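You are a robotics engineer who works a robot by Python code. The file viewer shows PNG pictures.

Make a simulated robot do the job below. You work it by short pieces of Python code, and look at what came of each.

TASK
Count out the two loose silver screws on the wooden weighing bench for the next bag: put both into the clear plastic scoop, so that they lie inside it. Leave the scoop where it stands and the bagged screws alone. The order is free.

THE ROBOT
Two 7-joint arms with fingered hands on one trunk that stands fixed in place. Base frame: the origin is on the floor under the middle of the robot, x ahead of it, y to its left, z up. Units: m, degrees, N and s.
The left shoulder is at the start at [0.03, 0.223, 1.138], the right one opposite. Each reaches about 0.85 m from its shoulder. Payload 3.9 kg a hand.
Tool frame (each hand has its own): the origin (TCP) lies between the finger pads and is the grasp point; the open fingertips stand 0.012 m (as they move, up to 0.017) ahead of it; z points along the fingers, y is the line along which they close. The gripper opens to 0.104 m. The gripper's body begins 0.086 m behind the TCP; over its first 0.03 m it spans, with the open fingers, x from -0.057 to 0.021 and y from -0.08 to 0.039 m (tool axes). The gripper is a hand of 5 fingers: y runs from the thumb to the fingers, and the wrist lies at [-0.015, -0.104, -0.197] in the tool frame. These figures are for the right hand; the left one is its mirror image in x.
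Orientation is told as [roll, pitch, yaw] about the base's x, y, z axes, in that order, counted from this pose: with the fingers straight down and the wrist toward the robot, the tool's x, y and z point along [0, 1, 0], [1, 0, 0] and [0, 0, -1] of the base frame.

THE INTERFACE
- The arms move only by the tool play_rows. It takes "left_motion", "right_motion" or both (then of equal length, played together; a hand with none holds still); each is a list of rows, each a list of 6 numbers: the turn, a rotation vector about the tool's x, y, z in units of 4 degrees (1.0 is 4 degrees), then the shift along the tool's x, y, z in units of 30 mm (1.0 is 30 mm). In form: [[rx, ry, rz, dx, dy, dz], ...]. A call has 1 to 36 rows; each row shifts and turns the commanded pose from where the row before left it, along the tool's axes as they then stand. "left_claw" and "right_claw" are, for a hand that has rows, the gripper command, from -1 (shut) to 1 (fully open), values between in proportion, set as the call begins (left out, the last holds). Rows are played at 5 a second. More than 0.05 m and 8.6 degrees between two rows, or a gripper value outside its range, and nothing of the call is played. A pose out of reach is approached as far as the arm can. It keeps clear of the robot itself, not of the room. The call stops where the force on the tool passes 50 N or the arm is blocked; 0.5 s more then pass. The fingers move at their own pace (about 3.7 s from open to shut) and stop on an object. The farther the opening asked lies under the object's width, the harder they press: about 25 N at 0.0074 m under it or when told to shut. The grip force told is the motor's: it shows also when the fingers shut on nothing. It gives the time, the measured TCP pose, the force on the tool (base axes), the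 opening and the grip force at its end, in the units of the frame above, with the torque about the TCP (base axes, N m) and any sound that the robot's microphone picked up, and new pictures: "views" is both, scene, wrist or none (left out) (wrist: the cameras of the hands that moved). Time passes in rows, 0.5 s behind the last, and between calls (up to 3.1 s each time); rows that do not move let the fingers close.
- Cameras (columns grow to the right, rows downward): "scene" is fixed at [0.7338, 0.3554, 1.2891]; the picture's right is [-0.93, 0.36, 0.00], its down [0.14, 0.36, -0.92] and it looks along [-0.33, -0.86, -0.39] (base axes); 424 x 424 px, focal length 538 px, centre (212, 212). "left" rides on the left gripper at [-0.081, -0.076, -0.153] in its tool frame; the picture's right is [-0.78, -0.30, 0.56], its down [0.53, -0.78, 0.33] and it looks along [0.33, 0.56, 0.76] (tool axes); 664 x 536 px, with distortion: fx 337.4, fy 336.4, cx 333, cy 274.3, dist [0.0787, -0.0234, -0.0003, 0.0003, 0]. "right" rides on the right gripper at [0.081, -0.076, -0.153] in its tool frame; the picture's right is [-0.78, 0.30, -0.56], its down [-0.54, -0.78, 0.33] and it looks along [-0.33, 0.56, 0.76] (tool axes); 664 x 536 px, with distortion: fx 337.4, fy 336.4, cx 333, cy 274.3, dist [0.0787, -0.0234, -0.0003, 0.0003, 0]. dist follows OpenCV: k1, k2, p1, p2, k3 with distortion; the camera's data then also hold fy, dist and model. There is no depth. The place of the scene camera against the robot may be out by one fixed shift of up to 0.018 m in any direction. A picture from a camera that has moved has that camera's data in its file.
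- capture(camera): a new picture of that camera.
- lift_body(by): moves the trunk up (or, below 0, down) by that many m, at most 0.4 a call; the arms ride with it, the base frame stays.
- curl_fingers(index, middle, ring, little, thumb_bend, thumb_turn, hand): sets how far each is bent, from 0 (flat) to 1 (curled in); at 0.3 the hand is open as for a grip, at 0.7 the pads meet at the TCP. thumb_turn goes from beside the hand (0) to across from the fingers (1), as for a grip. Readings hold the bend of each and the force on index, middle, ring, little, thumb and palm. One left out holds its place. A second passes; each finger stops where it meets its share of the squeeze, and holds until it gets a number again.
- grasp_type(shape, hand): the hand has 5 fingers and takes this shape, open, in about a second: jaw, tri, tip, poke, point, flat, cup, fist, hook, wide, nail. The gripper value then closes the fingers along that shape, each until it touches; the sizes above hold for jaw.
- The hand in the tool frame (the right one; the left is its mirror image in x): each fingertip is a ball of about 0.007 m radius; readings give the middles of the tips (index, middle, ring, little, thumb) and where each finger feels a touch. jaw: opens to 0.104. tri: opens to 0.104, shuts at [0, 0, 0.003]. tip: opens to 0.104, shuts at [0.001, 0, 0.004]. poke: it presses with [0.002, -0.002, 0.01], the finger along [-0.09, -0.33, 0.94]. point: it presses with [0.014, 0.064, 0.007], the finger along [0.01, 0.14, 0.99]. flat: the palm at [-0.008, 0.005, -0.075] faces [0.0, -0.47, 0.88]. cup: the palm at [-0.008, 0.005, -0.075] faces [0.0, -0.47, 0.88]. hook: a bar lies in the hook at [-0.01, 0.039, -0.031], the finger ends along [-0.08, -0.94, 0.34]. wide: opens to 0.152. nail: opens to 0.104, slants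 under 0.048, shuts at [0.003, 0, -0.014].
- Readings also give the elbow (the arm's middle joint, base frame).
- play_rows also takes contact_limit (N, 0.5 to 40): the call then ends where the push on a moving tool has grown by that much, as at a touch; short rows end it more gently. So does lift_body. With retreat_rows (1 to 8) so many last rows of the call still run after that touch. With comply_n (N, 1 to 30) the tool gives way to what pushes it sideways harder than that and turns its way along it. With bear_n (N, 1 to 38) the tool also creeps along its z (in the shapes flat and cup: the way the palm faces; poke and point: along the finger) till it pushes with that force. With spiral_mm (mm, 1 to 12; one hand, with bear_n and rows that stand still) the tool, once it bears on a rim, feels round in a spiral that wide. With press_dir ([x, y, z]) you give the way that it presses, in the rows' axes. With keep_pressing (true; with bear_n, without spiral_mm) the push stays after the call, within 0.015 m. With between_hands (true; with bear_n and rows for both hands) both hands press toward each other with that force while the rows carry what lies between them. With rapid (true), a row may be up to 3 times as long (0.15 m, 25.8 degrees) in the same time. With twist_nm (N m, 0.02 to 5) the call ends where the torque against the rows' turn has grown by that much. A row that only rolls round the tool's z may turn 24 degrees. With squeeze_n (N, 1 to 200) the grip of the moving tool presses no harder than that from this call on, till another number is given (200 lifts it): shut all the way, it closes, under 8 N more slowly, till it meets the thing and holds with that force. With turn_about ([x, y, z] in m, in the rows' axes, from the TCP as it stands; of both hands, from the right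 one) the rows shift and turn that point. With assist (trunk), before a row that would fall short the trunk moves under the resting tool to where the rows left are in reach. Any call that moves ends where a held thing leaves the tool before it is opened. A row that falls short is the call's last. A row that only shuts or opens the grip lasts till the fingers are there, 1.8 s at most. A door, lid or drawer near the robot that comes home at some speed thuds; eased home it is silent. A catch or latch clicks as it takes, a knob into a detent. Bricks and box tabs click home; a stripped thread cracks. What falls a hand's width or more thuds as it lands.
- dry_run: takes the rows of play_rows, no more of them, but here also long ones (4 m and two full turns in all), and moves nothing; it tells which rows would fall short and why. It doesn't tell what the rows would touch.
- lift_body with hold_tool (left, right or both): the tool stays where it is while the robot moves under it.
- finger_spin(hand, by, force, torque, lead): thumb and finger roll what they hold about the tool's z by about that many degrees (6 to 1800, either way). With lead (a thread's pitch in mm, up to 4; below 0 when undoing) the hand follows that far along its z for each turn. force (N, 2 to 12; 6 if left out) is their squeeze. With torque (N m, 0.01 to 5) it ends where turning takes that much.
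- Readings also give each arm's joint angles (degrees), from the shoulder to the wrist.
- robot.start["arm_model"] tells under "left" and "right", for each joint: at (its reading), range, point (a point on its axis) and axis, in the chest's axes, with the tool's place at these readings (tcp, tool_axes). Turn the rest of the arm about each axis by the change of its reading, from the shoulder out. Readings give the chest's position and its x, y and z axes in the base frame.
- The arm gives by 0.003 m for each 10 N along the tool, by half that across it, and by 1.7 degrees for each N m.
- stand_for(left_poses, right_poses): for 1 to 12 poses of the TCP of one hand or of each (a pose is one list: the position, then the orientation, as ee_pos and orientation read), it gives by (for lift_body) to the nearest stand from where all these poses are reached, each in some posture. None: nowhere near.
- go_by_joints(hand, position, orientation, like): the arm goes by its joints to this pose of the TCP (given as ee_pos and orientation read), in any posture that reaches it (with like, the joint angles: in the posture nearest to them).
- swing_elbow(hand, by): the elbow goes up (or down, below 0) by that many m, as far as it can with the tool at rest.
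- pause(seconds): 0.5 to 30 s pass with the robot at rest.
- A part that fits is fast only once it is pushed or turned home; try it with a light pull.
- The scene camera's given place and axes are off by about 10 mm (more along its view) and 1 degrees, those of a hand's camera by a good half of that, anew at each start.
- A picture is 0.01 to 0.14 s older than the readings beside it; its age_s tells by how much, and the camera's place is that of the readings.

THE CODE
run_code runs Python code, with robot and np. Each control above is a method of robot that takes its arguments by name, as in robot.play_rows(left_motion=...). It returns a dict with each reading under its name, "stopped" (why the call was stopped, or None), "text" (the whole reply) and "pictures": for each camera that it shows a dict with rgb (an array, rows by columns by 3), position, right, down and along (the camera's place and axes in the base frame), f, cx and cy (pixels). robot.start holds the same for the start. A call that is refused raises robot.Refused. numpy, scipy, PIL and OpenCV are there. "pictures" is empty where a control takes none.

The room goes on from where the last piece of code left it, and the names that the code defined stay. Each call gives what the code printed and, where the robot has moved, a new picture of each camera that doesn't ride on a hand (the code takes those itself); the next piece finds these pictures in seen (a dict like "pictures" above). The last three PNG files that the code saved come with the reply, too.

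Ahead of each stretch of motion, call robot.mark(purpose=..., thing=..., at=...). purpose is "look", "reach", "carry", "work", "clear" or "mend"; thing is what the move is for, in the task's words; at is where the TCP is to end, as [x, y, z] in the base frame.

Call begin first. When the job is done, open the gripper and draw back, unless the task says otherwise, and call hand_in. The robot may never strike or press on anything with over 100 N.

Request:
begin()

```text
The code runs in /workdir/runs/start0.
time: 0.0
left_ee_pos: [0.4674, -0.0207, 1.1434]
left_orientation: [0.0, 0.1, 0.0]
left_ft_force: [-0.3, 0.2, -0.4]
left_moment: [-0.02, 0.01, 0.03]
left_grip_width: 0.1036
left_grasp_force: 0.0
left_shape: jaw
left_bend: [0.3, 0.3, 0.3, 0.3, 0.3, 0.97]
left_finger forces: [0.1, 0.0, 0.0, 0.0, 0.0, 0.0]
left_fingertips: [[-0.0065, 0.0576, 0.0026], [0.0108, 0.0589, 0.0034], [0.0288, 0.0606, 0.0001], [0.0434, 0.0572, -0.0186], [0.0002, -0.0588, 0.0022]]
left_joint angles: [120.1, 15.2, -83.5, 95.9, 80.0, -94.6, 79.9]
left_elbow: [0.3175, 0.292, 1.284]
right_ee_pos: [0.3616, -0.3823, 1.1113]
right_orientation: [0.1, 0.0, 0.0]
right_ft_force: [-0.8, -0.3, -0.6]
right_moment: [0.0, -0.03, 0.02]
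right_grip_width: 0.1038
right_grasp_force: 0.0
right_shape: jaw
right_bend: [0.3, 0.3, 0.3, 0.3, 0.3, 0.97]
right_finger forces: [0.1, 0.1, 0.1, 0.0, 0.1, 0.1]
right_fingertips: [[0.0061, 0.0583, 0.0029], [-0.0108, 0.0587, 0.0039], [-0.0279, 0.059, -0.0004], [-0.0435, 0.057, -0.0194], [-0.0001, -0.0588, 0.0012]]
right_joint angles: [28.5, 94.4, 10.2, 123.7, 92.3, -85.8, 34.5]
right_elbow: [0.0346, -0.5477, 1.171]
trunk travel left (down, up): [-0.255, 0.136]
chest position: [-0.0098, -0.0023, 1.1392]
chest axes: [[0.9976, 0.0001, -0.0688], [0.0, 1.0, 0.0019], [0.0688, -0.0019, 0.9976]]
at 0 s; pictures: scene
```

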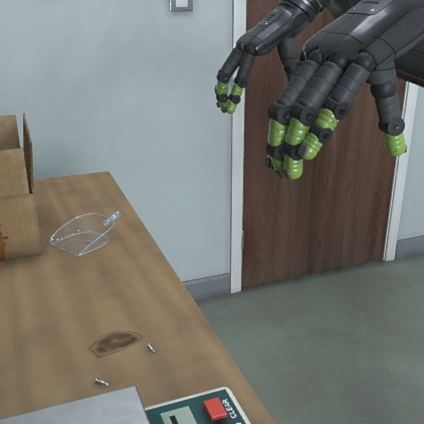

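```python
from PIL import Image
import json
print(robot.start.keys())
print(robot.start['arm_model'])
pics={}
for c in ['scene','left','right']:
    r=robot.capture(camera=c)
    p=r['pictures'][c]; pics[c]=p
    print(c,{k:v for k,v in p.items() if k!='rgb'})
    im=Image.fromarray(p['rgb'])
    if c=='scene': im=im.resize((1272,1272),Image.LANCZOS)
    else: im=im.resize((1328,1072),Image.LANCZOS)
    im.save(c+'.png')
```

```text
dict_keys(['stopped', 'text', 'time', 'left_ee_pos', 'left_orientation', 'left_ft_force', 'left_moment', 'left_grip_width', 'left_grasp_force', 'left_shape', 'left_bend', 'left_finger forces', 'left_fingertips', 'left_joint angles', 'left_elbow', 'right_ee_pos', 'right_orientation', 'right_ft_force', 'right_moment', 'right_grip_width', 'right_grasp_force', 'right_shape', 'right_bend', 'right_finger forces', 'right_fingertips', 'right_joint angles', 'right_elbow', 'trunk travel left (down, up)', 'chest position', 'chest axes', 'pictures', 'arm_model'])
{'left': {'at': [120.12, 15.18, -83.55, 95.91, 79.99, -94.56, 79.88], 'range': [[-66.0, 170.0], [-23.0, 147.0], [-147.0, 147.0], [2.0, 144.0], [-164.0, 164.0], [-115.0, 115.0], [-172.0, 172.0]], 'point': [[0.0394, 0.1557, 0.0003], [0.0394, 0.2252, 0.0002], [0.1214, 0.251, 0.0478], [0.3162, 0.2921, 0.1634], [0.341, 0.2004, 0.1908], [0.3578, -0.0012, 0.2275], [0.3938, -0.0013, 0.186]], 'axis': [[-0.0001, -1.0, 0.0019], [-0.5023, 0.0017, 0.8647], [-0.8346, -0.2626, -0.4843], [0.5245, -0.1101, -0.8442], [-0.0815, 0.9806, -0.1785], [-0.7434, -0.1791, -0.6444], [-0.6553, 0.002, 0.7554]], 'slides': [False, False, False, False, False, False, False], 'tcp': [0.4755, -0.0168, 0.038], 'tool_axes': [[-0.0013, 1.0, -0.0038], [0.9976, 0.0016, 0.0688], [0.0688, -0.0037, -0.9976]]}, 'right': {'at': [28.52, 94.37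, 10.17, 123.74, 92.28, -85.77, 34.48], 'range': [[-66.0, 170.0], [-23.0, 147.0], [-147.0, 147.0], [2.0, 144.0], [-164.0, 164.0], [-115.0, 115.0], [-172.0, 172.0]], 'point': [[0.0393, -0.1514, 0.0009], [0.0393, -0.2209, 0.001], [0.0357, -0.3189, 0.0078], [0.043, -0.5472, 0.036], [0.1158, -0.5089, 0.0907], [0.2534, -0.3925, 0.1897], [0.2895, -0.3926, 0.1482]], 'axis': [[-0.0001, -1.0, 0.0019], [-0.8784, -0.0008, -0.4779], [-0.0365, -0.997, 0.0688], [-0.6241, 0.0766, 0.7776], [0.6693, 0.5659, 0.4815], [0.4276, -0.8233, 0.3732], [0.6554, -0.002, -0.7553]], 'slides': [False, False, False, False, False, False, False], 'tcp': [0.3712, -0.378, 0.0001], 'tool_axes': [[-0.0001, 1.0, -0.0027], [0.9976, 0.0002, 0.0689], [0.0689, -0.0027, -0.9976]]}}
scene {'position': array([0.7338, 0.3554, 1.2891]), 'right': array([-0.9331,  0.3595,  0.    ]), 'down': array([ 0.1394,  0.3619, -0.9217]), 'along': array([-0.3314, -0.8601, -0.3878]), 'f': 538.4, 'cx': 212.0, 'cy': 212.0, 'age_s': 0.118}
left {'position': array([ 0.3921, -0.1023,  1.2957]), 'right': array([-0.2952, -0.7771, -0.5558]), 'down': array([-0.7778,  0.5332, -0.3325]), 'along': array([ 0.5548,  0.3342, -0.7619]), 'f': 337.4, 'cx': 333.0, 'cy': 274.3, 'fy': 336.4, 'dist': array([ 0.0787, -0.0234, -0.0003,  0.0003,  0.    ]), 'model': 'radial', 'age_s': 0.092}
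right {'position': array([ 0.2838, -0.3012,  1.2656]), 'right': array([ 0.2956, -0.7778,  0.5548]), 'down': array([-0.7776, -0.5332, -0.3331]), 'along': array([ 0.5548, -0.3329, -0.7625]), 'f': 337.4, 'cx': 333.0, 'cy': 274.3, 'fy': 336.4, 'dist': array([ 0.0787, -0.0234, -0.0003,  0.0003,  0.    ]), 'model': 'radial', 'age_s': 0.095}
at 0 s; pictures: scene.png, left.png, right.png
```

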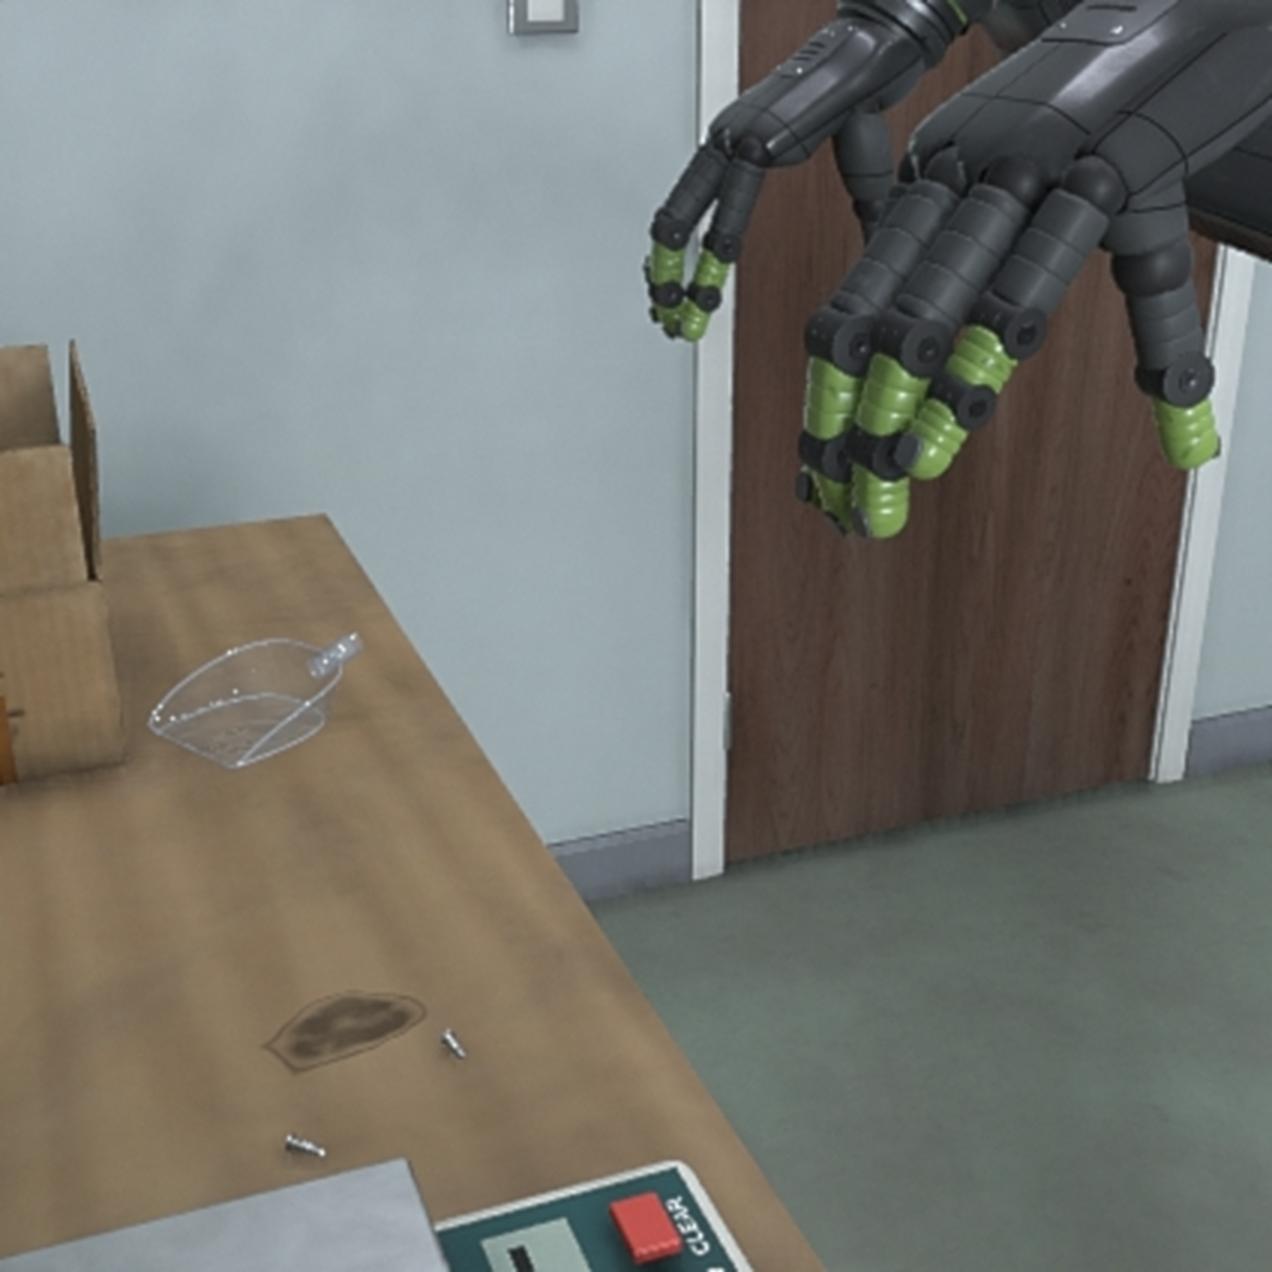

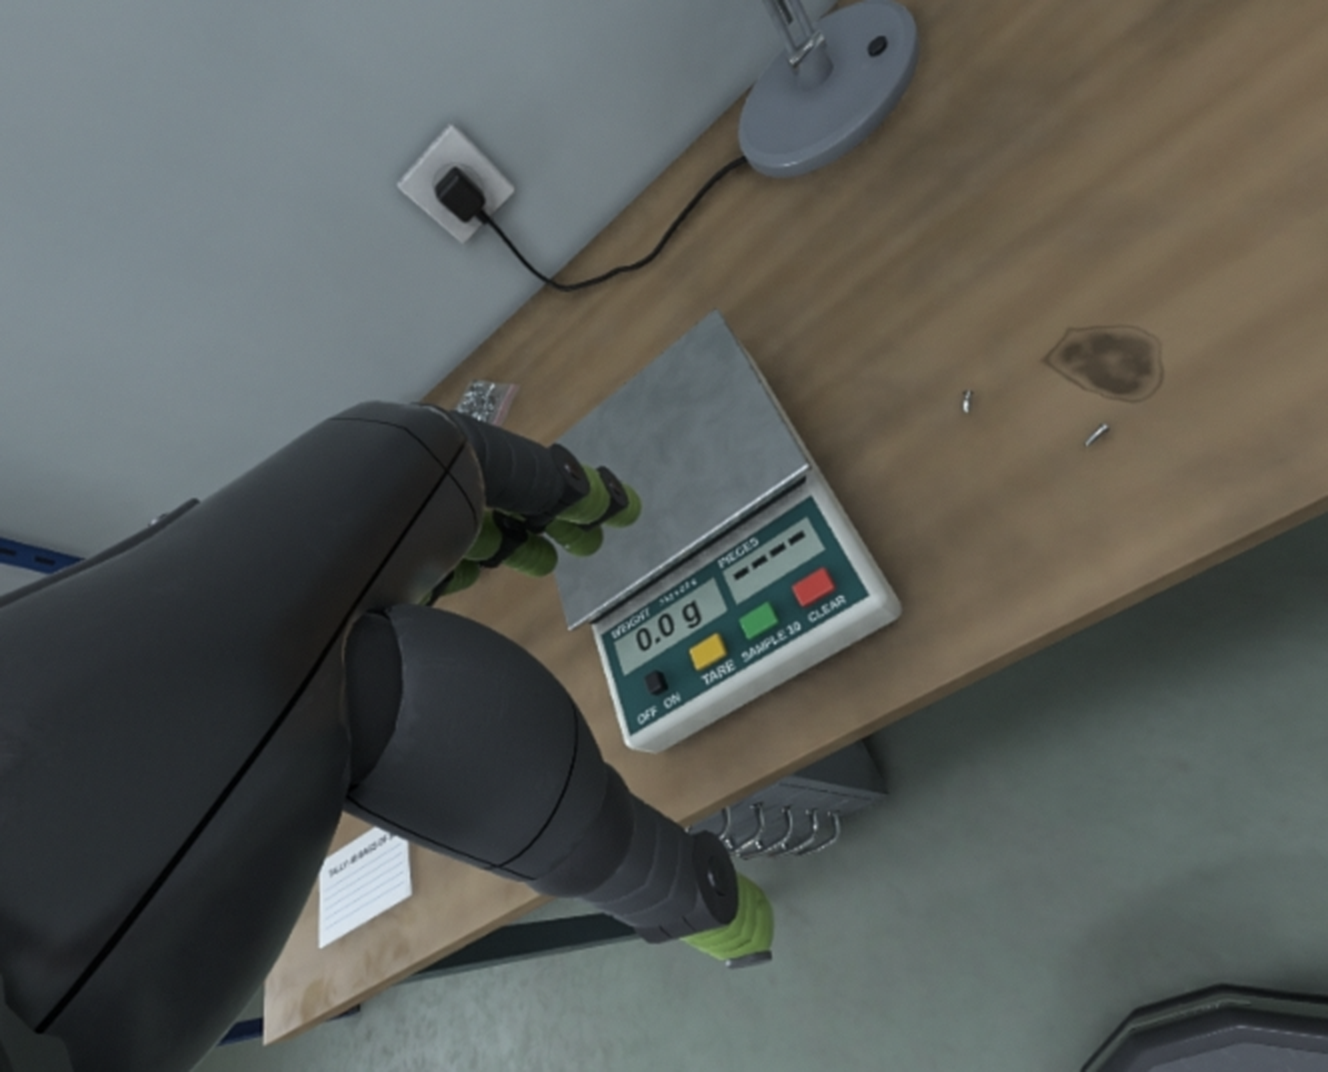

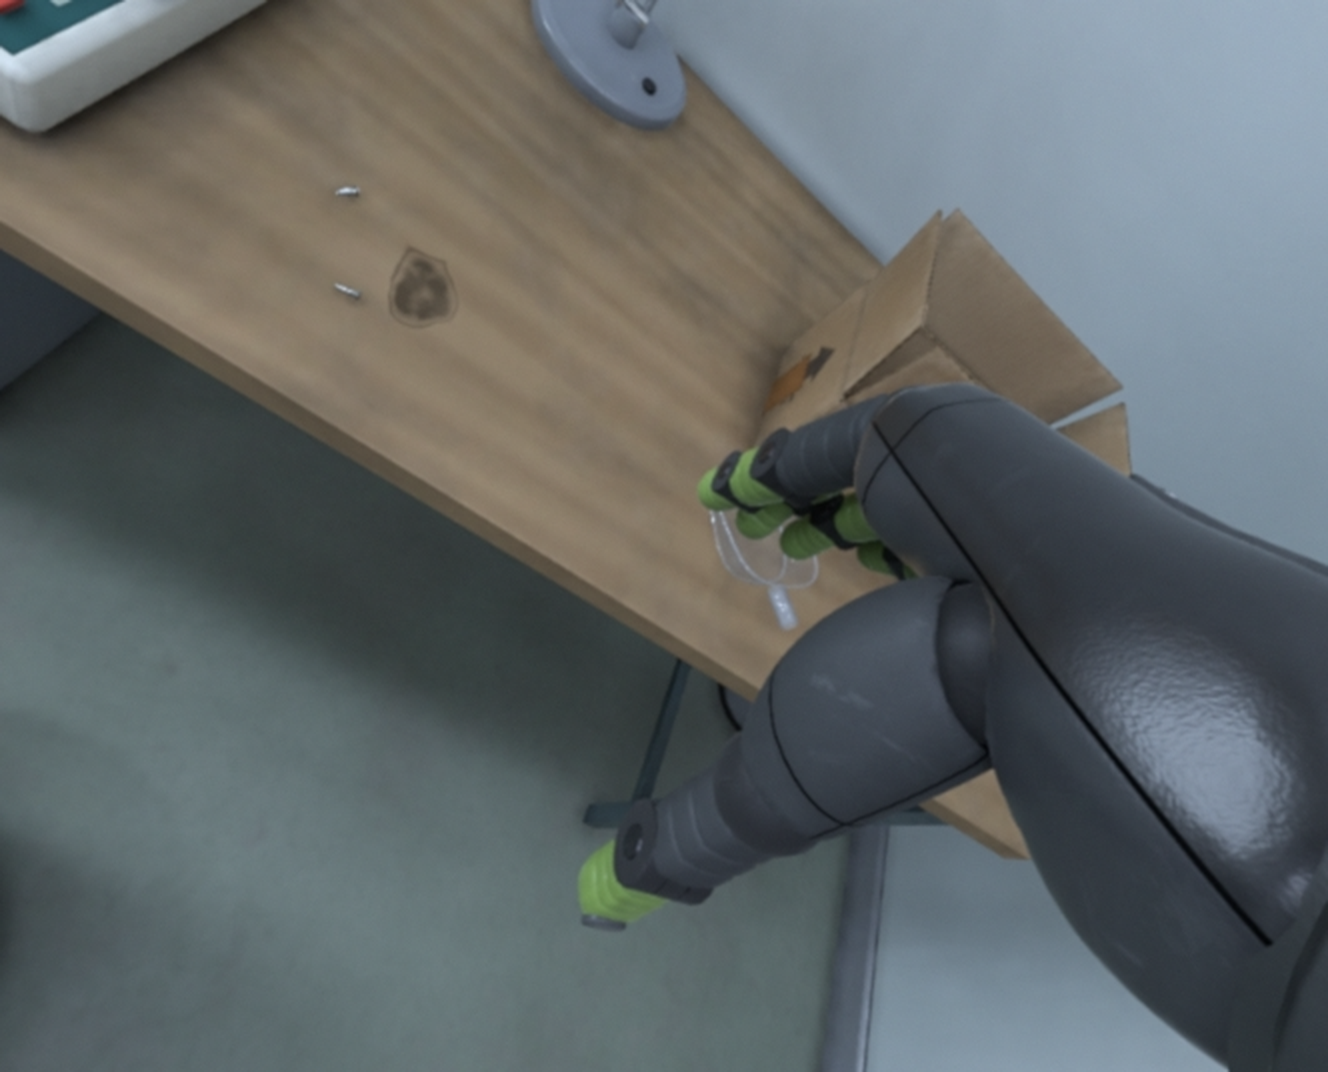

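```python
import cv2
def ray(p,u,v):
    if 'dist' in p:
        K=np.array([[p['f'],0,p['cx']],[0,p['fy'],p['cy']],[0,0,1]])
        x,y=cv2.undistortPoints(np.array([[[u,v]]],float),K,np.array(p['dist'],float))[0,0]
    else:
        x,y=(u-p['cx'])/p['f'],(v-p['cy'])/p['f']
    d=x*np.array(p['right'])+y*np.array(p['down'])+np.array(p['along'])
    return np.array(p['position']),d/np.linalg.norm(d)
def proj(p,X):
    d=np.array(X)-p['position']
    c=np.array([d@p['right'],d@p['down'],d@p['along']])
    if 'dist' in p:
        K=np.array([[p['f'],0,p['cx']],[0,p['fy'],p['cy']],[0,0,1]])
        return cv2.projectPoints(c.reshape(1,1,3),np.zeros(3),np.zeros(3),K,np.array(p['dist'],float))[0][0,0]
    return np.array([p['cx']+p['f']*c[0]/c[2],p['cy']+p['f']*c[1]/c[2]])
def tri(rs):
    A=np.zeros((3,3));b=np.zeros(3)
    for o,d in rs:
        M=np.eye(3)-np.outer(d,d);A+=M;b+=M@o
    X=np.linalg.solve(A,b)
    return X,[float(np.linalg.norm(np.cross(X-o,d))) for o,d in rs]
def onz(p,u,v,z):
    o,d=ray(p,u,v);return o+d*(z-o[2])/d[2]
def crop(p,u,v,h=20,s=12):
    u=int(round(u));v=int(round(v))
    im=Image.fromarray(p['rgb']).crop((u-h,v-h,u+h,v+h)).resize((2*h*s,2*h*s),Image.BICUBIC)
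    return im
def sheet(ims,n,name):
    w,h=ims[0].size
    S=Image.new('RGB',(w*n,h*((len(ims)+n-1)//n)))
    for i,m in enumerate(ims):S.paste(m,((i%n)*w,(i//n)*h))
    S.save(name)
P={'A':{'scene':(454/3,1044/3),'left':(1097/2,435/2),'right':(348/2,291/2)},
'B':{'scene':(305/3,1146/3),'left':(967/2,402/2),'right':(348/2,191/2)},
'st':{'scene':(263/3,1046/3),'left':(1043/2,360/2),'right':(410/2,246/2)}}
np.set_printoptions(precision=4,suppress=True)
for k,v in P.items():
    print(k,tri([ray(pics[c],*v[c]) for c in v]))
    for cs in [('scene','left'),('scene','right'),('left','right')]:
        print('  ',cs,tri([ray(pics[c],*v[c]) for c in cs]))
sheet([crop(pics[c],*P[k][c],h=16) for k in 'AB' for c in ['scene','left','right']],3,'z.png')
sheet([crop(pics['scene'],85,233,h=45,s=8),crop(pics['right'],383,280,h=45,s=8)],2,'z2.png')
```

```text
A (array([ 0.6013, -0.2002,  0.8624]), [0.001338677012364176, 0.003343744872847564, 0.0021266338839121992])
   ('scene', 'left') (array([ 0.6006, -0.2011,  0.8604]), [0.002173192288172652, 0.0021731922881724867])
   ('scene', 'right') (array([ 0.6029, -0.2002,  0.8633]), [0.00032109115497201907, 0.00032109115497200855])
   ('left', 'right') (array([ 0.5983, -0.2   ,  0.866 ]), [0.0025273764943323646, 0.002527376494332188])
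B (array([ 0.672 , -0.1595,  0.8618]), [0.0014942075393800012, 0.0043101962436821704, 0.002922503261499966])
   ('scene', 'left') (array([ 0.6712, -0.1601,  0.8596]), [0.0027515746144710185, 0.002751574614470973])
   ('scene', 'right') (array([ 0.6739, -0.1595,  0.8632]), [0.000652480200621594, 0.0006524802006217297])
   ('left', 'right') (array([ 0.6679, -0.1596,  0.866 ]), [0.0034154505999314986, 0.0034154505999314314])
st (array([ 0.6707, -0.2106,  0.8649]), [0.01252202575976044, 0.009390492376931953, 0.0032990910874499285])
   ('scene', 'left') (array([ 0.672 , -0.2125,  0.8646]), [0.010923435517611959, 0.010923435517611896])
   ('scene', 'right') (array([ 0.6744, -0.212 ,  0.8676]), [0.007848306316418101, 0.007848306316418228])
   ('left', 'right') (array([ 0.6633, -0.2077,  0.8654]), [0.003050252537111254, 0.003050252537111037])
at 0 s; pictures: z.png, z2.png
```

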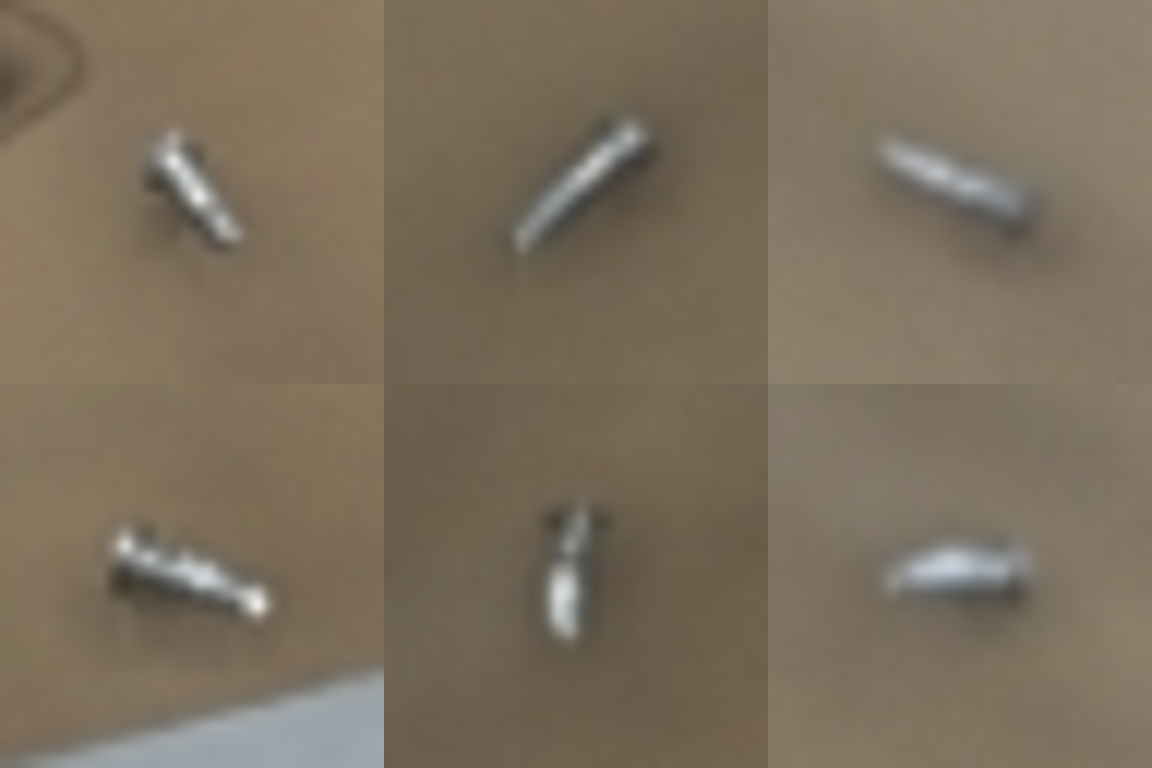

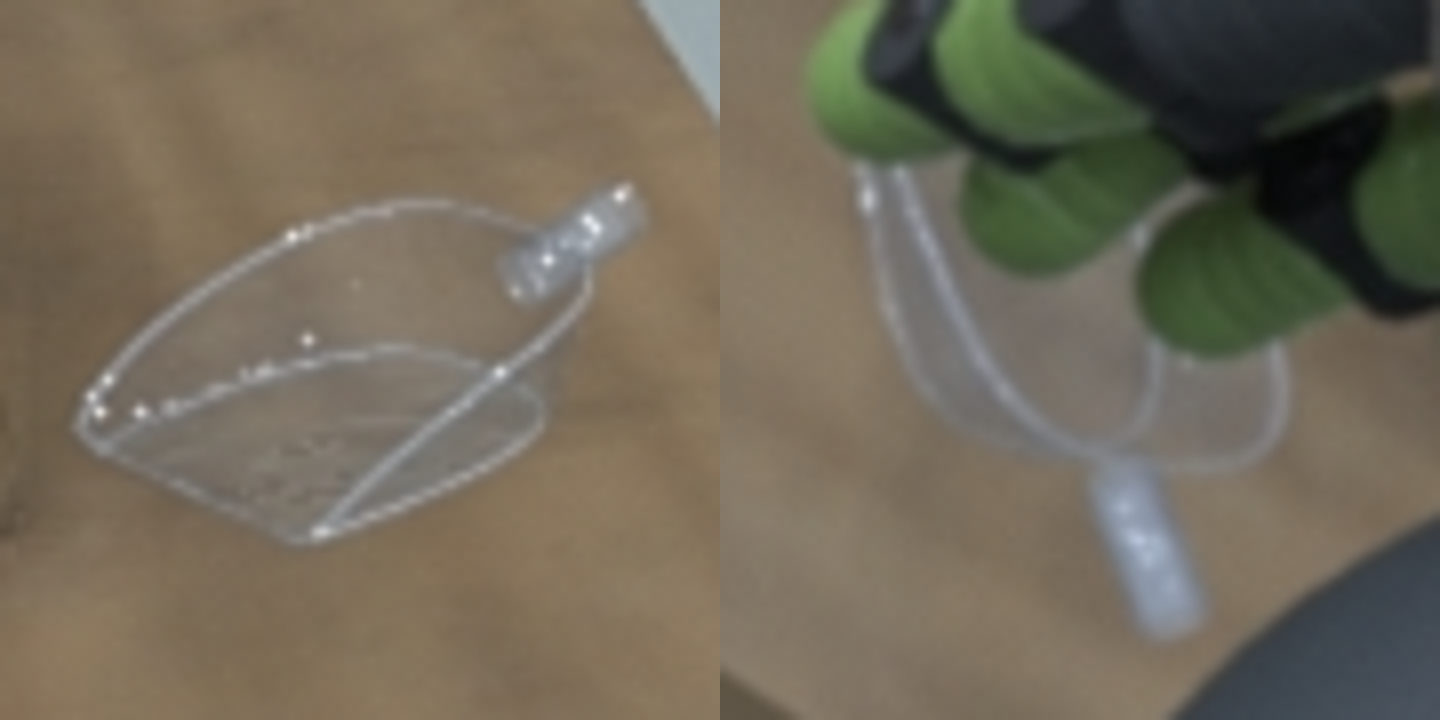

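```python
def cpx(c,x,y,h=16,s=12): # crop px -> image px
    return (round(c[0])-h+x/s-0.5, round(c[1])-h+y/s-0.5)
E={'A':{'scene':((168,153),(235,240)),'left':((636-384,130),(520-384,245)),'right':((1025-768,212),(885-768,152))},
   'B':{'scene':((122,560-384),(265,605-384)),'left':((577-384,517-384),(565-384,638-384)),'right':((1022-768,572-384),(890-768,580-384))}}
for k in E:
    for c in E[k]:
        h,t=[onz(pics[c],*cpx(P[k][c],*e),0.863) for e in E[k][c]]
        d=t-h
        print(k,c,h,t,np.linalg.norm(d),np.degrees(np.arctan2(d[1],d[0])))
sc=pics['scene']
for n,(x,y) in dict(lipfar=(95,447),lipnear=(305,543),b1=(250,375),b2=(390,348),b3=(490,368),b4=(545,412),b5=(490,465),b6=(400,508)).items():
    print(n,onz(sc,*cpx((85,233),x,y,45,8),0.861))
for n,(x,y) in dict(a=(900,170),b=(960,320),c=(1020,410),d=(1090,450),e=(1150,400),f=(1160,340),g=(1140,235)).items():
    print(n,onz(pics['right'],*cpx((383,280),x-720,y,45,8),0.861))
print('handle end',tri([ray(sc,*cpx((85,233),632,208,45,8)),ray(pics['right'],*cpx((383,280),1175-720,620,45,8))]))
print('handle root',tri([ray(sc,*cpx((85,233),515,280,45,8)),ray(pics['right'],*cpx((383,280),1120-720,470,45,8))]))
print('box corner',onz(sc,125/3,762/3,.86), 'table corner',onz(sc,327/3,515/3,.86),onz(sc,822/3,1270/3,.86))
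def top(p,z=0.861,x0=0.45,x1=1.0,y0=-0.8,y1=0.1,res=0.001):
    xs=np.arange(x1,x0,-res);ys=np.arange(y1,y0,-res)
    X,Y=np.meshgrid(xs,ys,indexing='ij')
    D=np.stack([X,Y,np.full_like(X,z)],-1)-p['position']
    c=np.stack([D@p['right'],D@p['down'],D@p['along']],-1)
    x=c[...,0]/c[...,2];y=c[...,1]/c[...,2]
    if 'dist' in p:
        k1,k2,p1,p2,k3=p['dist'];r2=x*x+y*y;f=1+k1*r2+k2*r2*r2
        bad=r2>2.2
        x,y=x*f+2*p1*x*y+p2*(r2+2*x*x),y*f+p1*(r2+2*y*y)+2*p2*x*y
        x[bad]=99
    u=p['cx']+p['f']*x;v=p['cy']+p.get('fy',p['f'])*y
    return Image.fromarray(cv2.remap(p['rgb'],u.astype(np.float32),v.astype(np.float32),cv2.INTER_CUBIC))
sheet([top(pics[c]) for c in ['scene','right','left']],1,'z.png')
```

```text
A scene [ 0.604 -0.209  0.863] [ 0.6013 -0.192   0.863 ] 0.017246687758202876 99.11619709836305
A left [ 0.6005 -0.2057  0.863 ] [ 0.5961 -0.1918  0.863 ] 0.01459831855976406 107.7238001837261
A right [ 0.606  -0.2055  0.863 ] [ 0.6015 -0.1923  0.863 ] 0.013866908809688086 108.7114995653666
B scene [ 0.6794 -0.1647  0.863 ] [ 0.6676 -0.1533  0.863 ] 0.016423000020707422 135.84595157104894
B left [ 0.6735 -0.1623  0.863 ] [ 0.6608 -0.1537  0.863 ] 0.015315918326282903 145.77015059887952
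B right [ 0.6808 -0.1629  0.863 ] [ 0.6671 -0.1552  0.863 ] 0.015711557726617087 150.4117373438755
lipfar [ 0.6903 -0.5621  0.861 ]
lipnear [ 0.6529 -0.4976  0.861 ]
b1 [ 0.6526 -0.5884  0.861 ]
b2 [ 0.6197 -0.5918  0.861 ]
b3 [ 0.5997 -0.5721  0.861 ]
b4 [ 0.5922 -0.5438  0.861 ]
b5 [ 0.6089 -0.521   0.861 ]
b6 [ 0.6311 -0.507   0.861 ]
a [ 0.643  -0.5126  0.861 ]
b [ 0.6188 -0.5377  0.861 ]
c [ 0.6082 -0.5582  0.861 ]
d [ 0.6103 -0.5779  0.861 ]
e [ 0.6317 -0.5898  0.861 ]
f [ 0.6478 -0.5885  0.861 ]
g [ 0.6699 -0.5761  0.861 ]
handle end (array([ 0.5619, -0.5858,  0.8913]), [0.0010217776220421226, 0.0010217776220421409])
handle root (array([ 0.5925, -0.5709,  0.8831]), [0.00023401325099593715, 0.00023401325099571587])
box corner [ 0.7102 -0.5273  0.86  ] table corner [ 0.5139 -0.9315  0.86  ] [ 0.5139 -0.0319  0.86  ]
at 0 s; pictures: z.png
```

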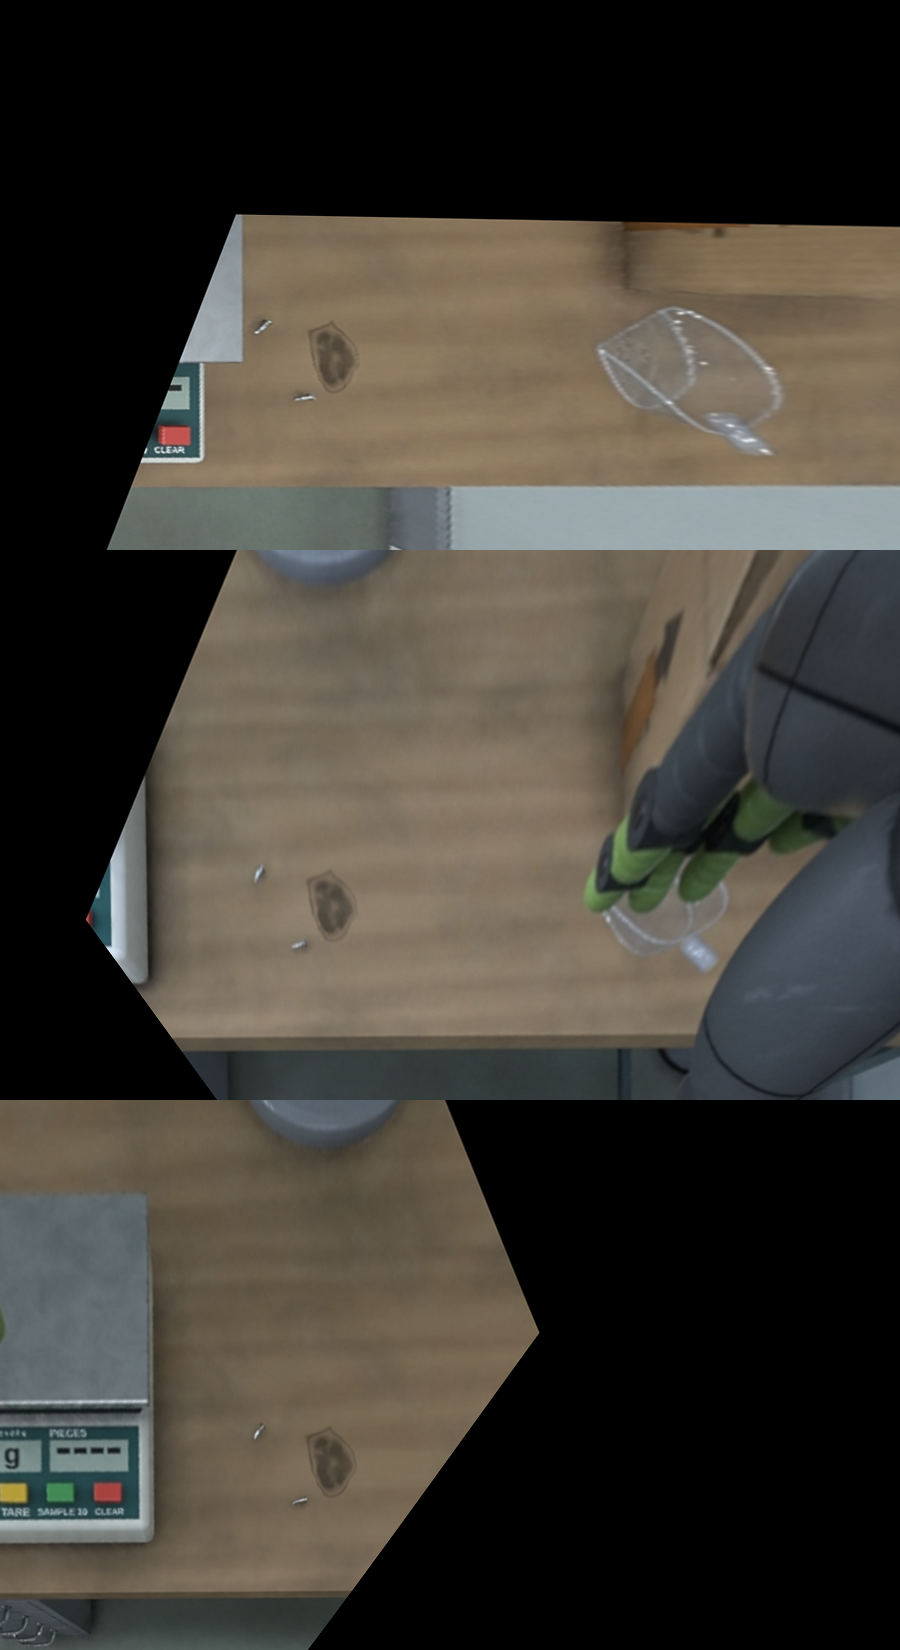

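```python
from scipy.spatial.transform import Rotation as Rot, Slerp
R0=np.array([[0,1,0],[1,0,0],[0,0,-1]],float).T
def RM(o): return Rot.from_euler('xyz',o,degrees=True).as_matrix()@R0
def rows_from(poses,p,R):
    rows=[]
    for q,Q in poses:
        rv=Rot.from_matrix(R.T@Q).as_rotvec(degrees=True)/4
        d=R.T@(q-p)/0.03
        rows.append([float(x) for x in np.r_[rv,d]]);p,R=q,Q
    return rows
def path(p,o,ctrl,o1,n):
    # bezier through control points, eased in arc length
    C=np.array([p]+list(ctrl),float)
    ts=np.linspace(0,1,400)
    from scipy.special import comb
    m=len(C)-1
    B=sum(comb(m,i)*np.outer((1-ts)**(m-i)*ts**i,C[i]) for i in range(m+1))
    L=np.r_[0,np.cumsum(np.linalg.norm(np.diff(B,axis=0),axis=1))]
    sl=Slerp([0,1],Rot.from_matrix([RM(o),RM(o1)]))
    out=[]
    for k in range(1,n+1):
        t=k/n;s=0.25*t+0.75*(3*t*t-2*t**3)
        s=min(s,1)
        out.append((np.array([np.interp(s*L[-1],L,B[:,j]) for j in range(3)]),sl(s).as_matrix()))
    return out
def show(r):
    for k in r:
        if k.startswith('right') or k in('stopped','time','chest position','left_ee_pos') or 'sound' in k: print(k,r[k])
st=robot.start
print(robot.stand_for(right_poses=[[0.602,-0.199,0.853,0,0,15],[0.672,-0.159,0.853,0,0,53],[0.672,-0.159,0.92,0,0,53],[0.63,-0.553,0.865,0,0,0],[0.63,-0.553,0.94,0,0,0]])['text'])
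p=np.array(st['right_ee_pos']);o=st['right_orientation']
W=[([0.602,-0.199,0.91],15),([0.602,-0.199,0.853],15),([0.602,-0.199,0.93],15),([0.63,-0.553,0.94],0),([0.63,-0.553,0.865],0),([0.63,-0.553,0.94],0),([0.672,-0.159,0.92],53),([0.672,-0.159,0.853],53)]
print(robot.dry_run(right_motion=rows_from([(np.array(a),RM([0,0,b])) for a,b in W],p,RM(o)))['text'])
```

```text
by: -0.2
right hand would fall short: row 5, 7, 8 (row 5: joint 1, 5 at its end (1 is at the shoulder); short by 0.039 m and 0.0 degrees; another posture of the arm reaches the last pose; with assist the robot looks for a place from which the rows are in reach)
right fingertips at the last pose, as now bent (base frame): [[0.701, -0.108, 0.852], [0.716, -0.118, 0.851], [0.729, -0.128, 0.855], [0.74, -0.138, 0.874], [0.636, -0.205, 0.853]]
at 0 s; pictures: scene
```

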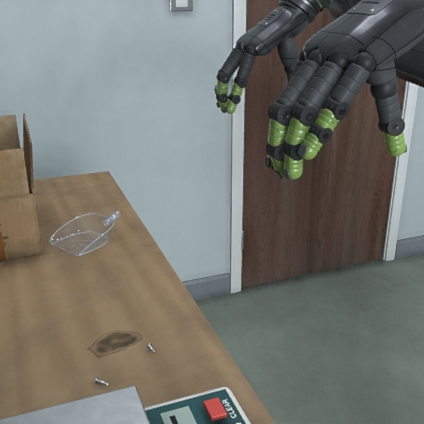

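```python
for q in [[0.602,-0.199,0.853,0,0,15],[0.672,-0.159,0.853,0,0,53],[0.672,-0.159,0.853,0,0,60],[0.672,-0.159,0.853,0,0,45],[0.672,-0.159,0.92,0,0,53],[0.63,-0.553,0.865,0,0,0],[0.63,-0.553,0.865,0,0,-15],[0.63,-0.553,0.865,0,0,-30],[0.63,-0.553,0.865,0,0,15],[0.63,-0.553,0.94,0,0,0],[0.63,-0.553,0.865,0,-15,0]]:
    print(q,robot.stand_for(right_poses=[q])['text'])
print(robot.start['text'])
```

```text
[0.602, -0.199, 0.853, 0, 0, 15] by: 0.0
[0.672, -0.159, 0.853, 0, 0, 53] by: -0.2
[0.672, -0.159, 0.853, 0, 0, 60] by: -0.2
[0.672, -0.159, 0.853, 0, 0, 45] by: -0.2
[0.672, -0.159, 0.92, 0, 0, 53] by: -0.2
[0.63, -0.553, 0.865, 0, 0, 0] by: -0.2
[0.63, -0.553, 0.865, 0, 0, -15] by: -0.2
[0.63, -0.553, 0.865, 0, 0, -30] by: -0.2
[0.63, -0.553, 0.865, 0, 0, 15] by: -0.2
[0.63, -0.553, 0.94, 0, 0, 0] by: -0.1
[0.63, -0.553, 0.865, 0, -15, 0] by: -0.2
time: 0.0
left_ee_pos: [0.4674, -0.0207, 1.1434]
left_orientation: [0.0, 0.1, 0.0]
left_ft_force: [-0.3, 0.2, -0.4]
left_moment: [-0.02, 0.01, 0.03]
left_grip_width: 0.1036
left_grasp_force: 0.0
left_shape: jaw
left_bend: [0.3, 0.3, 0.3, 0.3, 0.3, 0.97]
left_finger forces: [0.1, 0.0, 0.0, 0.0, 0.0, 0.0]
left_fingertips: [[-0.0065, 0.0576, 0.0026], [0.0108, 0.0589, 0.0034], [0.0288, 0.0606, 0.0001], [0.0434, 0.0572, -0.0186], [0.0002, -0.0588, 0.0022]]
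left_joint angles: [120.1, 15.2, -83.5, 95.9, 80.0, -94.6, 79.9]
left_elbow: [0.3175, 0.292, 1.284]
right_ee_pos: [0.3616, -0.3823, 1.1113]
right_orientation: [0.1, 0.0, 0.0]
right_ft_force: [-0.8, -0.3, -0.6]
right_moment: [0.0, -0.03, 0.02]
right_grip_width: 0.1038
right_grasp_force: 0.0
right_shape: jaw
right_bend: [0.3, 0.3, 0.3, 0.3, 0.3, 0.97]
right_finger forces: [0.1, 0.1, 0.1, 0.0, 0.1, 0.1]
right_fingertips: [[0.0061, 0.0583, 0.0029], [-0.0108, 0.0587, 0.0039], [-0.0279, 0.059, -0.0004], [-0.0435, 0.057, -0.0194], [-0.0001, -0.0588, 0.0012]]
right_joint angles: [28.5, 94.4, 10.2, 123.7, 92.3, -85.8, 34.5]
right_elbow: [0.0346, -0.5477, 1.171]
trunk travel left (down, up): [-0.255, 0.136]
chest position: [-0.0098, -0.0023, 1.1392]
chest axes: [[0.9976, 0.0001, -0.0688], [0.0, 1.0, 0.0019], [0.0688, -0.0019, 0.9976]]
at 0 s; pictures: scene
```

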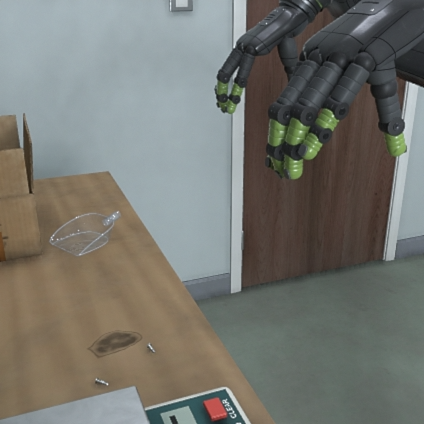

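```python
robot.mark(purpose="reach",thing="first loose silver screw",at=[0.602,-0.199,0.853])
r=robot.lift_body(by=-0.13)
print(r['text'])
allp=[[0.602,-0.199,0.851,0,0,15],[0.672,-0.159,0.851,0,0,53],[0.672,-0.159,0.92,0,0,53],[0.63,-0.553,0.862,0,0,0],[0.63,-0.553,0.94,0,0,0]]
print(robot.stand_for(right_poses=allp)['text'])
pics1={c:robot.capture(camera=c)['pictures'][c] for c in ['left','right']}
sheet([Image.fromarray(pics1[c]['rgb']) for c in pics1],2,'z.png')
```

```text
time: 2.2
left_ee_pos: [0.4675, -0.021, 1.0151]
left_orientation: [0.0, 0.0, 0.0]
left_ft_force: [-0.2, 0.6, -0.5]
left_moment: [-0.03, 0.0, 0.02]
left_grip_width: 0.1036
left_grasp_force: 0.1
left_shape: jaw
left_bend: [0.3, 0.3, 0.3, 0.3, 0.3, 0.97]
left_finger forces: [0.0, 0.0, 0.0, 0.2, 0.1, 0.0]
left_fingertips: [[-0.0065, 0.0576, 0.0026], [0.0108, 0.0589, 0.0034], [0.0288, 0.0606, 0.0001], [0.0434, 0.0572, -0.0186], [0.0002, -0.0588, 0.0022]]
left_joint angles: [118.7, 10.9, -63.2, 103.2, 71.3, -115.3, 82.9]
left_elbow: [0.3942, 0.267, 1.083]
right_ee_pos: [0.3611, -0.382, 0.9826]
right_orientation: [0.0, 0.1, -0.1]
right_ft_force: [0.1, -0.7, -0.2]
right_moment: [-0.02, -0.02, 0.0]
right_grip_width: 0.1038
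right_grasp_force: 0.0
right_shape: jaw
right_bend: [0.3, 0.3, 0.3, 0.3, 0.3, 0.97]
right_finger forces: [0.1, 0.0, 0.1, 0.1, 0.0, 0.0]
right_fingertips: [[0.0061, 0.0583, 0.0029], [-0.0108, 0.0587, 0.0039], [-0.0279, 0.059, -0.0004], [-0.0435, 0.057, -0.0194], [-0.0001, -0.0588, 0.0012]]
right_joint angles: [40.1, 80.9, 26.8, 128.7, 92.4, -107.6, 36.0]
right_elbow: [0.115, -0.5482, 0.9593]
trunk travel left (down, up): [-0.125, 0.266]
chest position: [0.0428, -0.0009, 1.0012]
chest axes: [[0.9685, 0.0005, -0.2492], [0.0, 1.0, 0.0019], [0.2492, -0.0019, 0.9685]]
by: -0.1
at 2 s; pictures: scene, z.png
```

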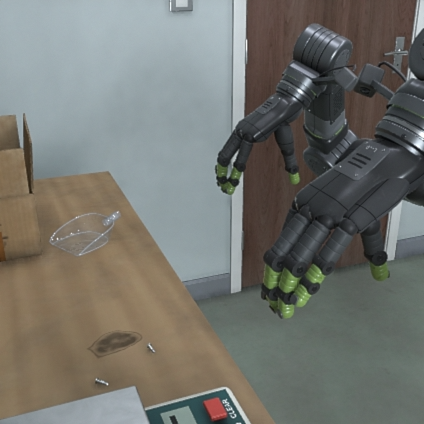

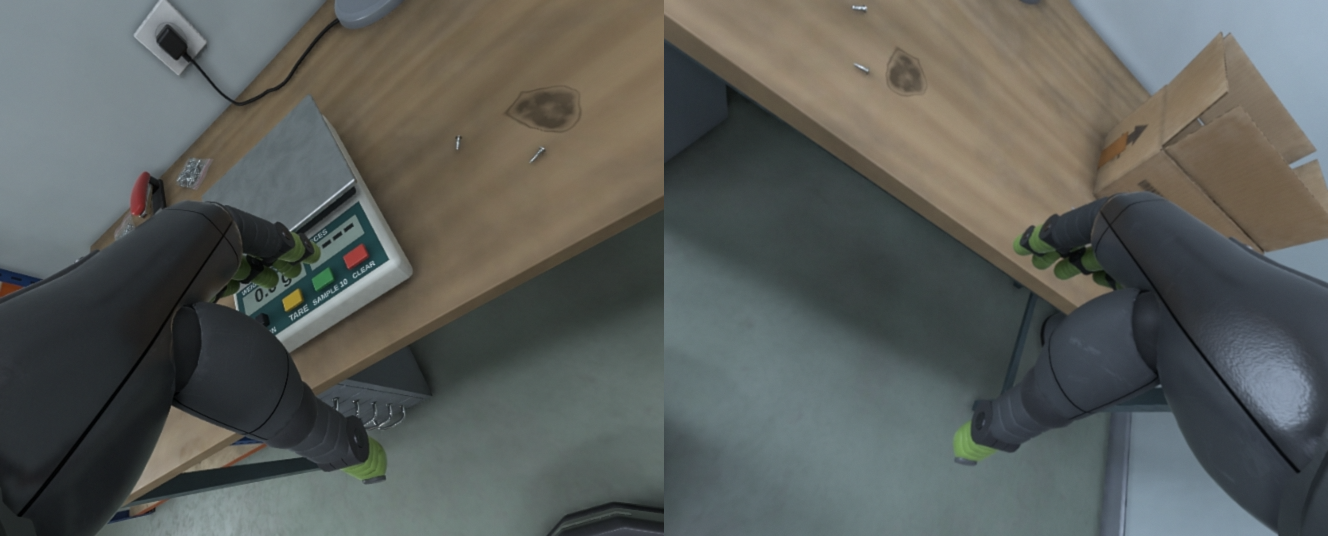

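```python
p=np.array(r['right_ee_pos']);o=r['right_orientation']
def dry(W,p,o):
    print(robot.dry_run(right_motion=rows_from([(np.array(a),RM(b if hasattr(b,'__len__') else [0,0,b])) for a,b in W],p,RM(o)))['text'].split('right fingertips')[0])
for yw in (-20,-10,0,10):
    dry([([0.602,-0.199,0.91],15),([0.602,-0.199,0.851],15),([0.602,-0.199,0.93],15),([0.628,-0.553,0.94],yw),([0.628,-0.553,0.86],yw)],p,o)
dry([([0.602,-0.199,0.91],15),([0.672,-0.159,0.92],53),([0.672,-0.159,0.848],53)],p,o)
for n,a,b in [('flap top near corner',(938/2,347/2),(1241-664,106)),('box top near corner',(845/2,398/2),(1163-664,150)),('side flap top',(925/2,325/2),(1228-664,91))]:
    print(n,tri([ray(pics['right'],*a),ray(pics1['right'],*b)]))
print(tri([ray(sc,103/3,582/3),ray(pics1['right'],1163-664,150)]))
print(tri([ray(sc,73/3,342/3),ray(pics1['right'],1327-664,215)]))
print(tri([ray(sc,96/3,435/3),ray(pics1['right'],1241-664,106)]))
sheet([crop(pics1['left'],538,155,h=16),crop(pics1['left'],458,143,h=16),crop(pics1['right'],862-664,68,h=16),crop(pics1['right'],860-664,8,h=16)],2,'z.png')
```

```text
every row is in reach

every row is in reach

every row is in reach

every row is in reach

every row is in reach

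flap top near corner (array([ 0.7101, -0.5316,  1.0547]), [0.0012284760590025906, 0.0012284760590023742])
box top near corner (array([ 0.7259, -0.5326,  0.967 ]), [0.001110736198597126, 0.0011107361985972484])
side flap top (array([ 0.73  , -0.5199,  1.0499]), [0.0004883365623933684, 0.0004883365623933104])
(array([ 0.7089, -0.5247,  0.9727]), [0.0006684289697764392, 0.0006684289697767836])
(array([ 0.7015, -0.7226,  1.0587]), [0.004659711542944665, 0.004659711542944823])
(array([ 0.7022, -0.5284,  1.0549]), [0.0011855915930011984, 0.001185591593001319])
at 2 s; pictures: scene, z.png
```

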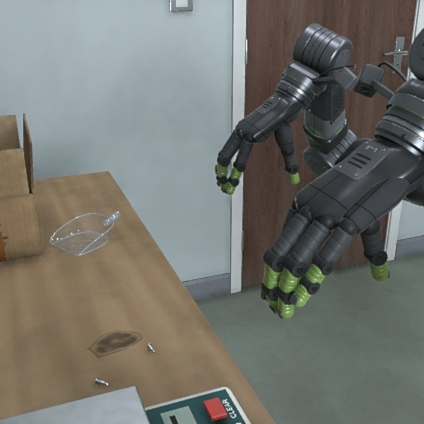

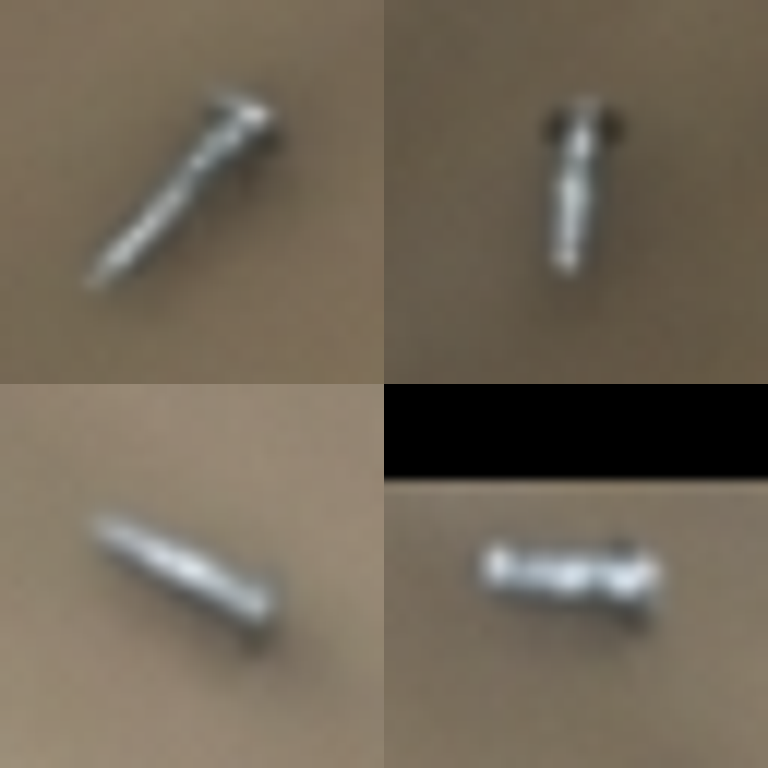

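```python
for k,c,cen,e in [('A','left',(538,155),((252,115),(92,283))),('B','left',(458,143),((585-384,120),(567-384,268))),('A','right',(198,68),((265,608-384),(95,525-384))),('B','right',(196,8),((645-384,580-384),(485-384,568-384)))]:
    h,t=[onz(pics1[c],*cpx(cen,*x),0.863) for x in e];d=t-h
    print(k,c,h,t,(h+t)/2,np.linalg.norm(d),np.degrees(np.arctan2(d[1],d[0])))
r=robot.grasp_type(shape='nail',hand='right')
print(r['right_fingertips'])
p=np.array(r['right_ee_pos']);o=r['right_orientation']
def claw(w): return -1+2*w/0.104
rows=rows_from(path(p,o,[[0.50,-0.28,0.985],[0.601,-0.201,0.96],[0.602,-0.201,0.895]],[0,0,17],14),p,RM(o))
r=robot.play_rows(right_motion=rows,right_claw=claw(0.018),views='both')
show(r)
v1=r['pictures']['right'];r1=r
l1=robot.capture(camera='left')['pictures']['left']
Image.fromarray(v1['rgb']).resize((1328,1072),Image.LANCZOS).save('right.png')
Image.fromarray(l1['rgb']).resize((1328,1072),Image.LANCZOS).save('left.png')
```

```text
A left [ 0.5966 -0.2029  0.863 ] [ 0.5919 -0.1883  0.863 ] [ 0.5943 -0.1956  0.863 ] 0.015335998102252977 107.7953342021358
B left [ 0.6691 -0.1605  0.863 ] [ 0.6564 -0.152   0.863 ] [ 0.6627 -0.1563  0.863 ] 0.015324665685248581 146.25279085540103
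A right [ 0.6041 -0.2066  0.863 ] [ 0.5986 -0.1945  0.863 ] [ 0.6013 -0.2005  0.863 ] 0.013314648288615722 114.68818254725538
B right [ 0.679 -0.164  0.863] [ 0.6647 -0.1566  0.863 ] [ 0.6718 -0.1603  0.863 ] 0.016065990976116128 152.73135119516587
[[0.0008, 0.0577, 0.0034], [-0.009, -0.0042, -0.0462], [-0.0242, -0.0066, -0.052], [-0.0365, -0.0087, -0.0566], [-0.0001, -0.0588, 0.0012]]
stopped None
time 6.5
left_ee_pos [0.4683, -0.0213, 1.0137]
right_ee_pos [0.6006, -0.1995, 0.8958]
right_orientation [-0.2, -0.1, 17.4]
right_ft_force [-0.1, -0.4, -0.4]
right_moment [0.0, 0.0, -0.01]
right_grip_width 0.0184
right_grasp_force 0.1
right_shape nail
right_bend [0.72, 0.93, 0.95, 0.96, 0.5, 1.0]
right_finger forces [0.0, 0.1, 0.0, 0.0, 0.0, 0.0]
right_fingertips [[0.0025, 0.0158, -0.0135], [-0.0095, -0.0047, -0.0468], [-0.0246, -0.0075, -0.0548], [-0.037, -0.0078, -0.0609], [0.002, -0.0168, -0.015]]
right_joint angles [-32.2, 137.7, 47.5, 100.4, 97.1, -44.0, 36.7]
right_elbow [0.2749, -0.4322, 1.1556]
right joints allow a turn about the tool's z of [60.0, -90.0]
chest position [0.0441, -0.0019, 1.0025]
at 6 s; pictures: scene, right.png, left.png
```

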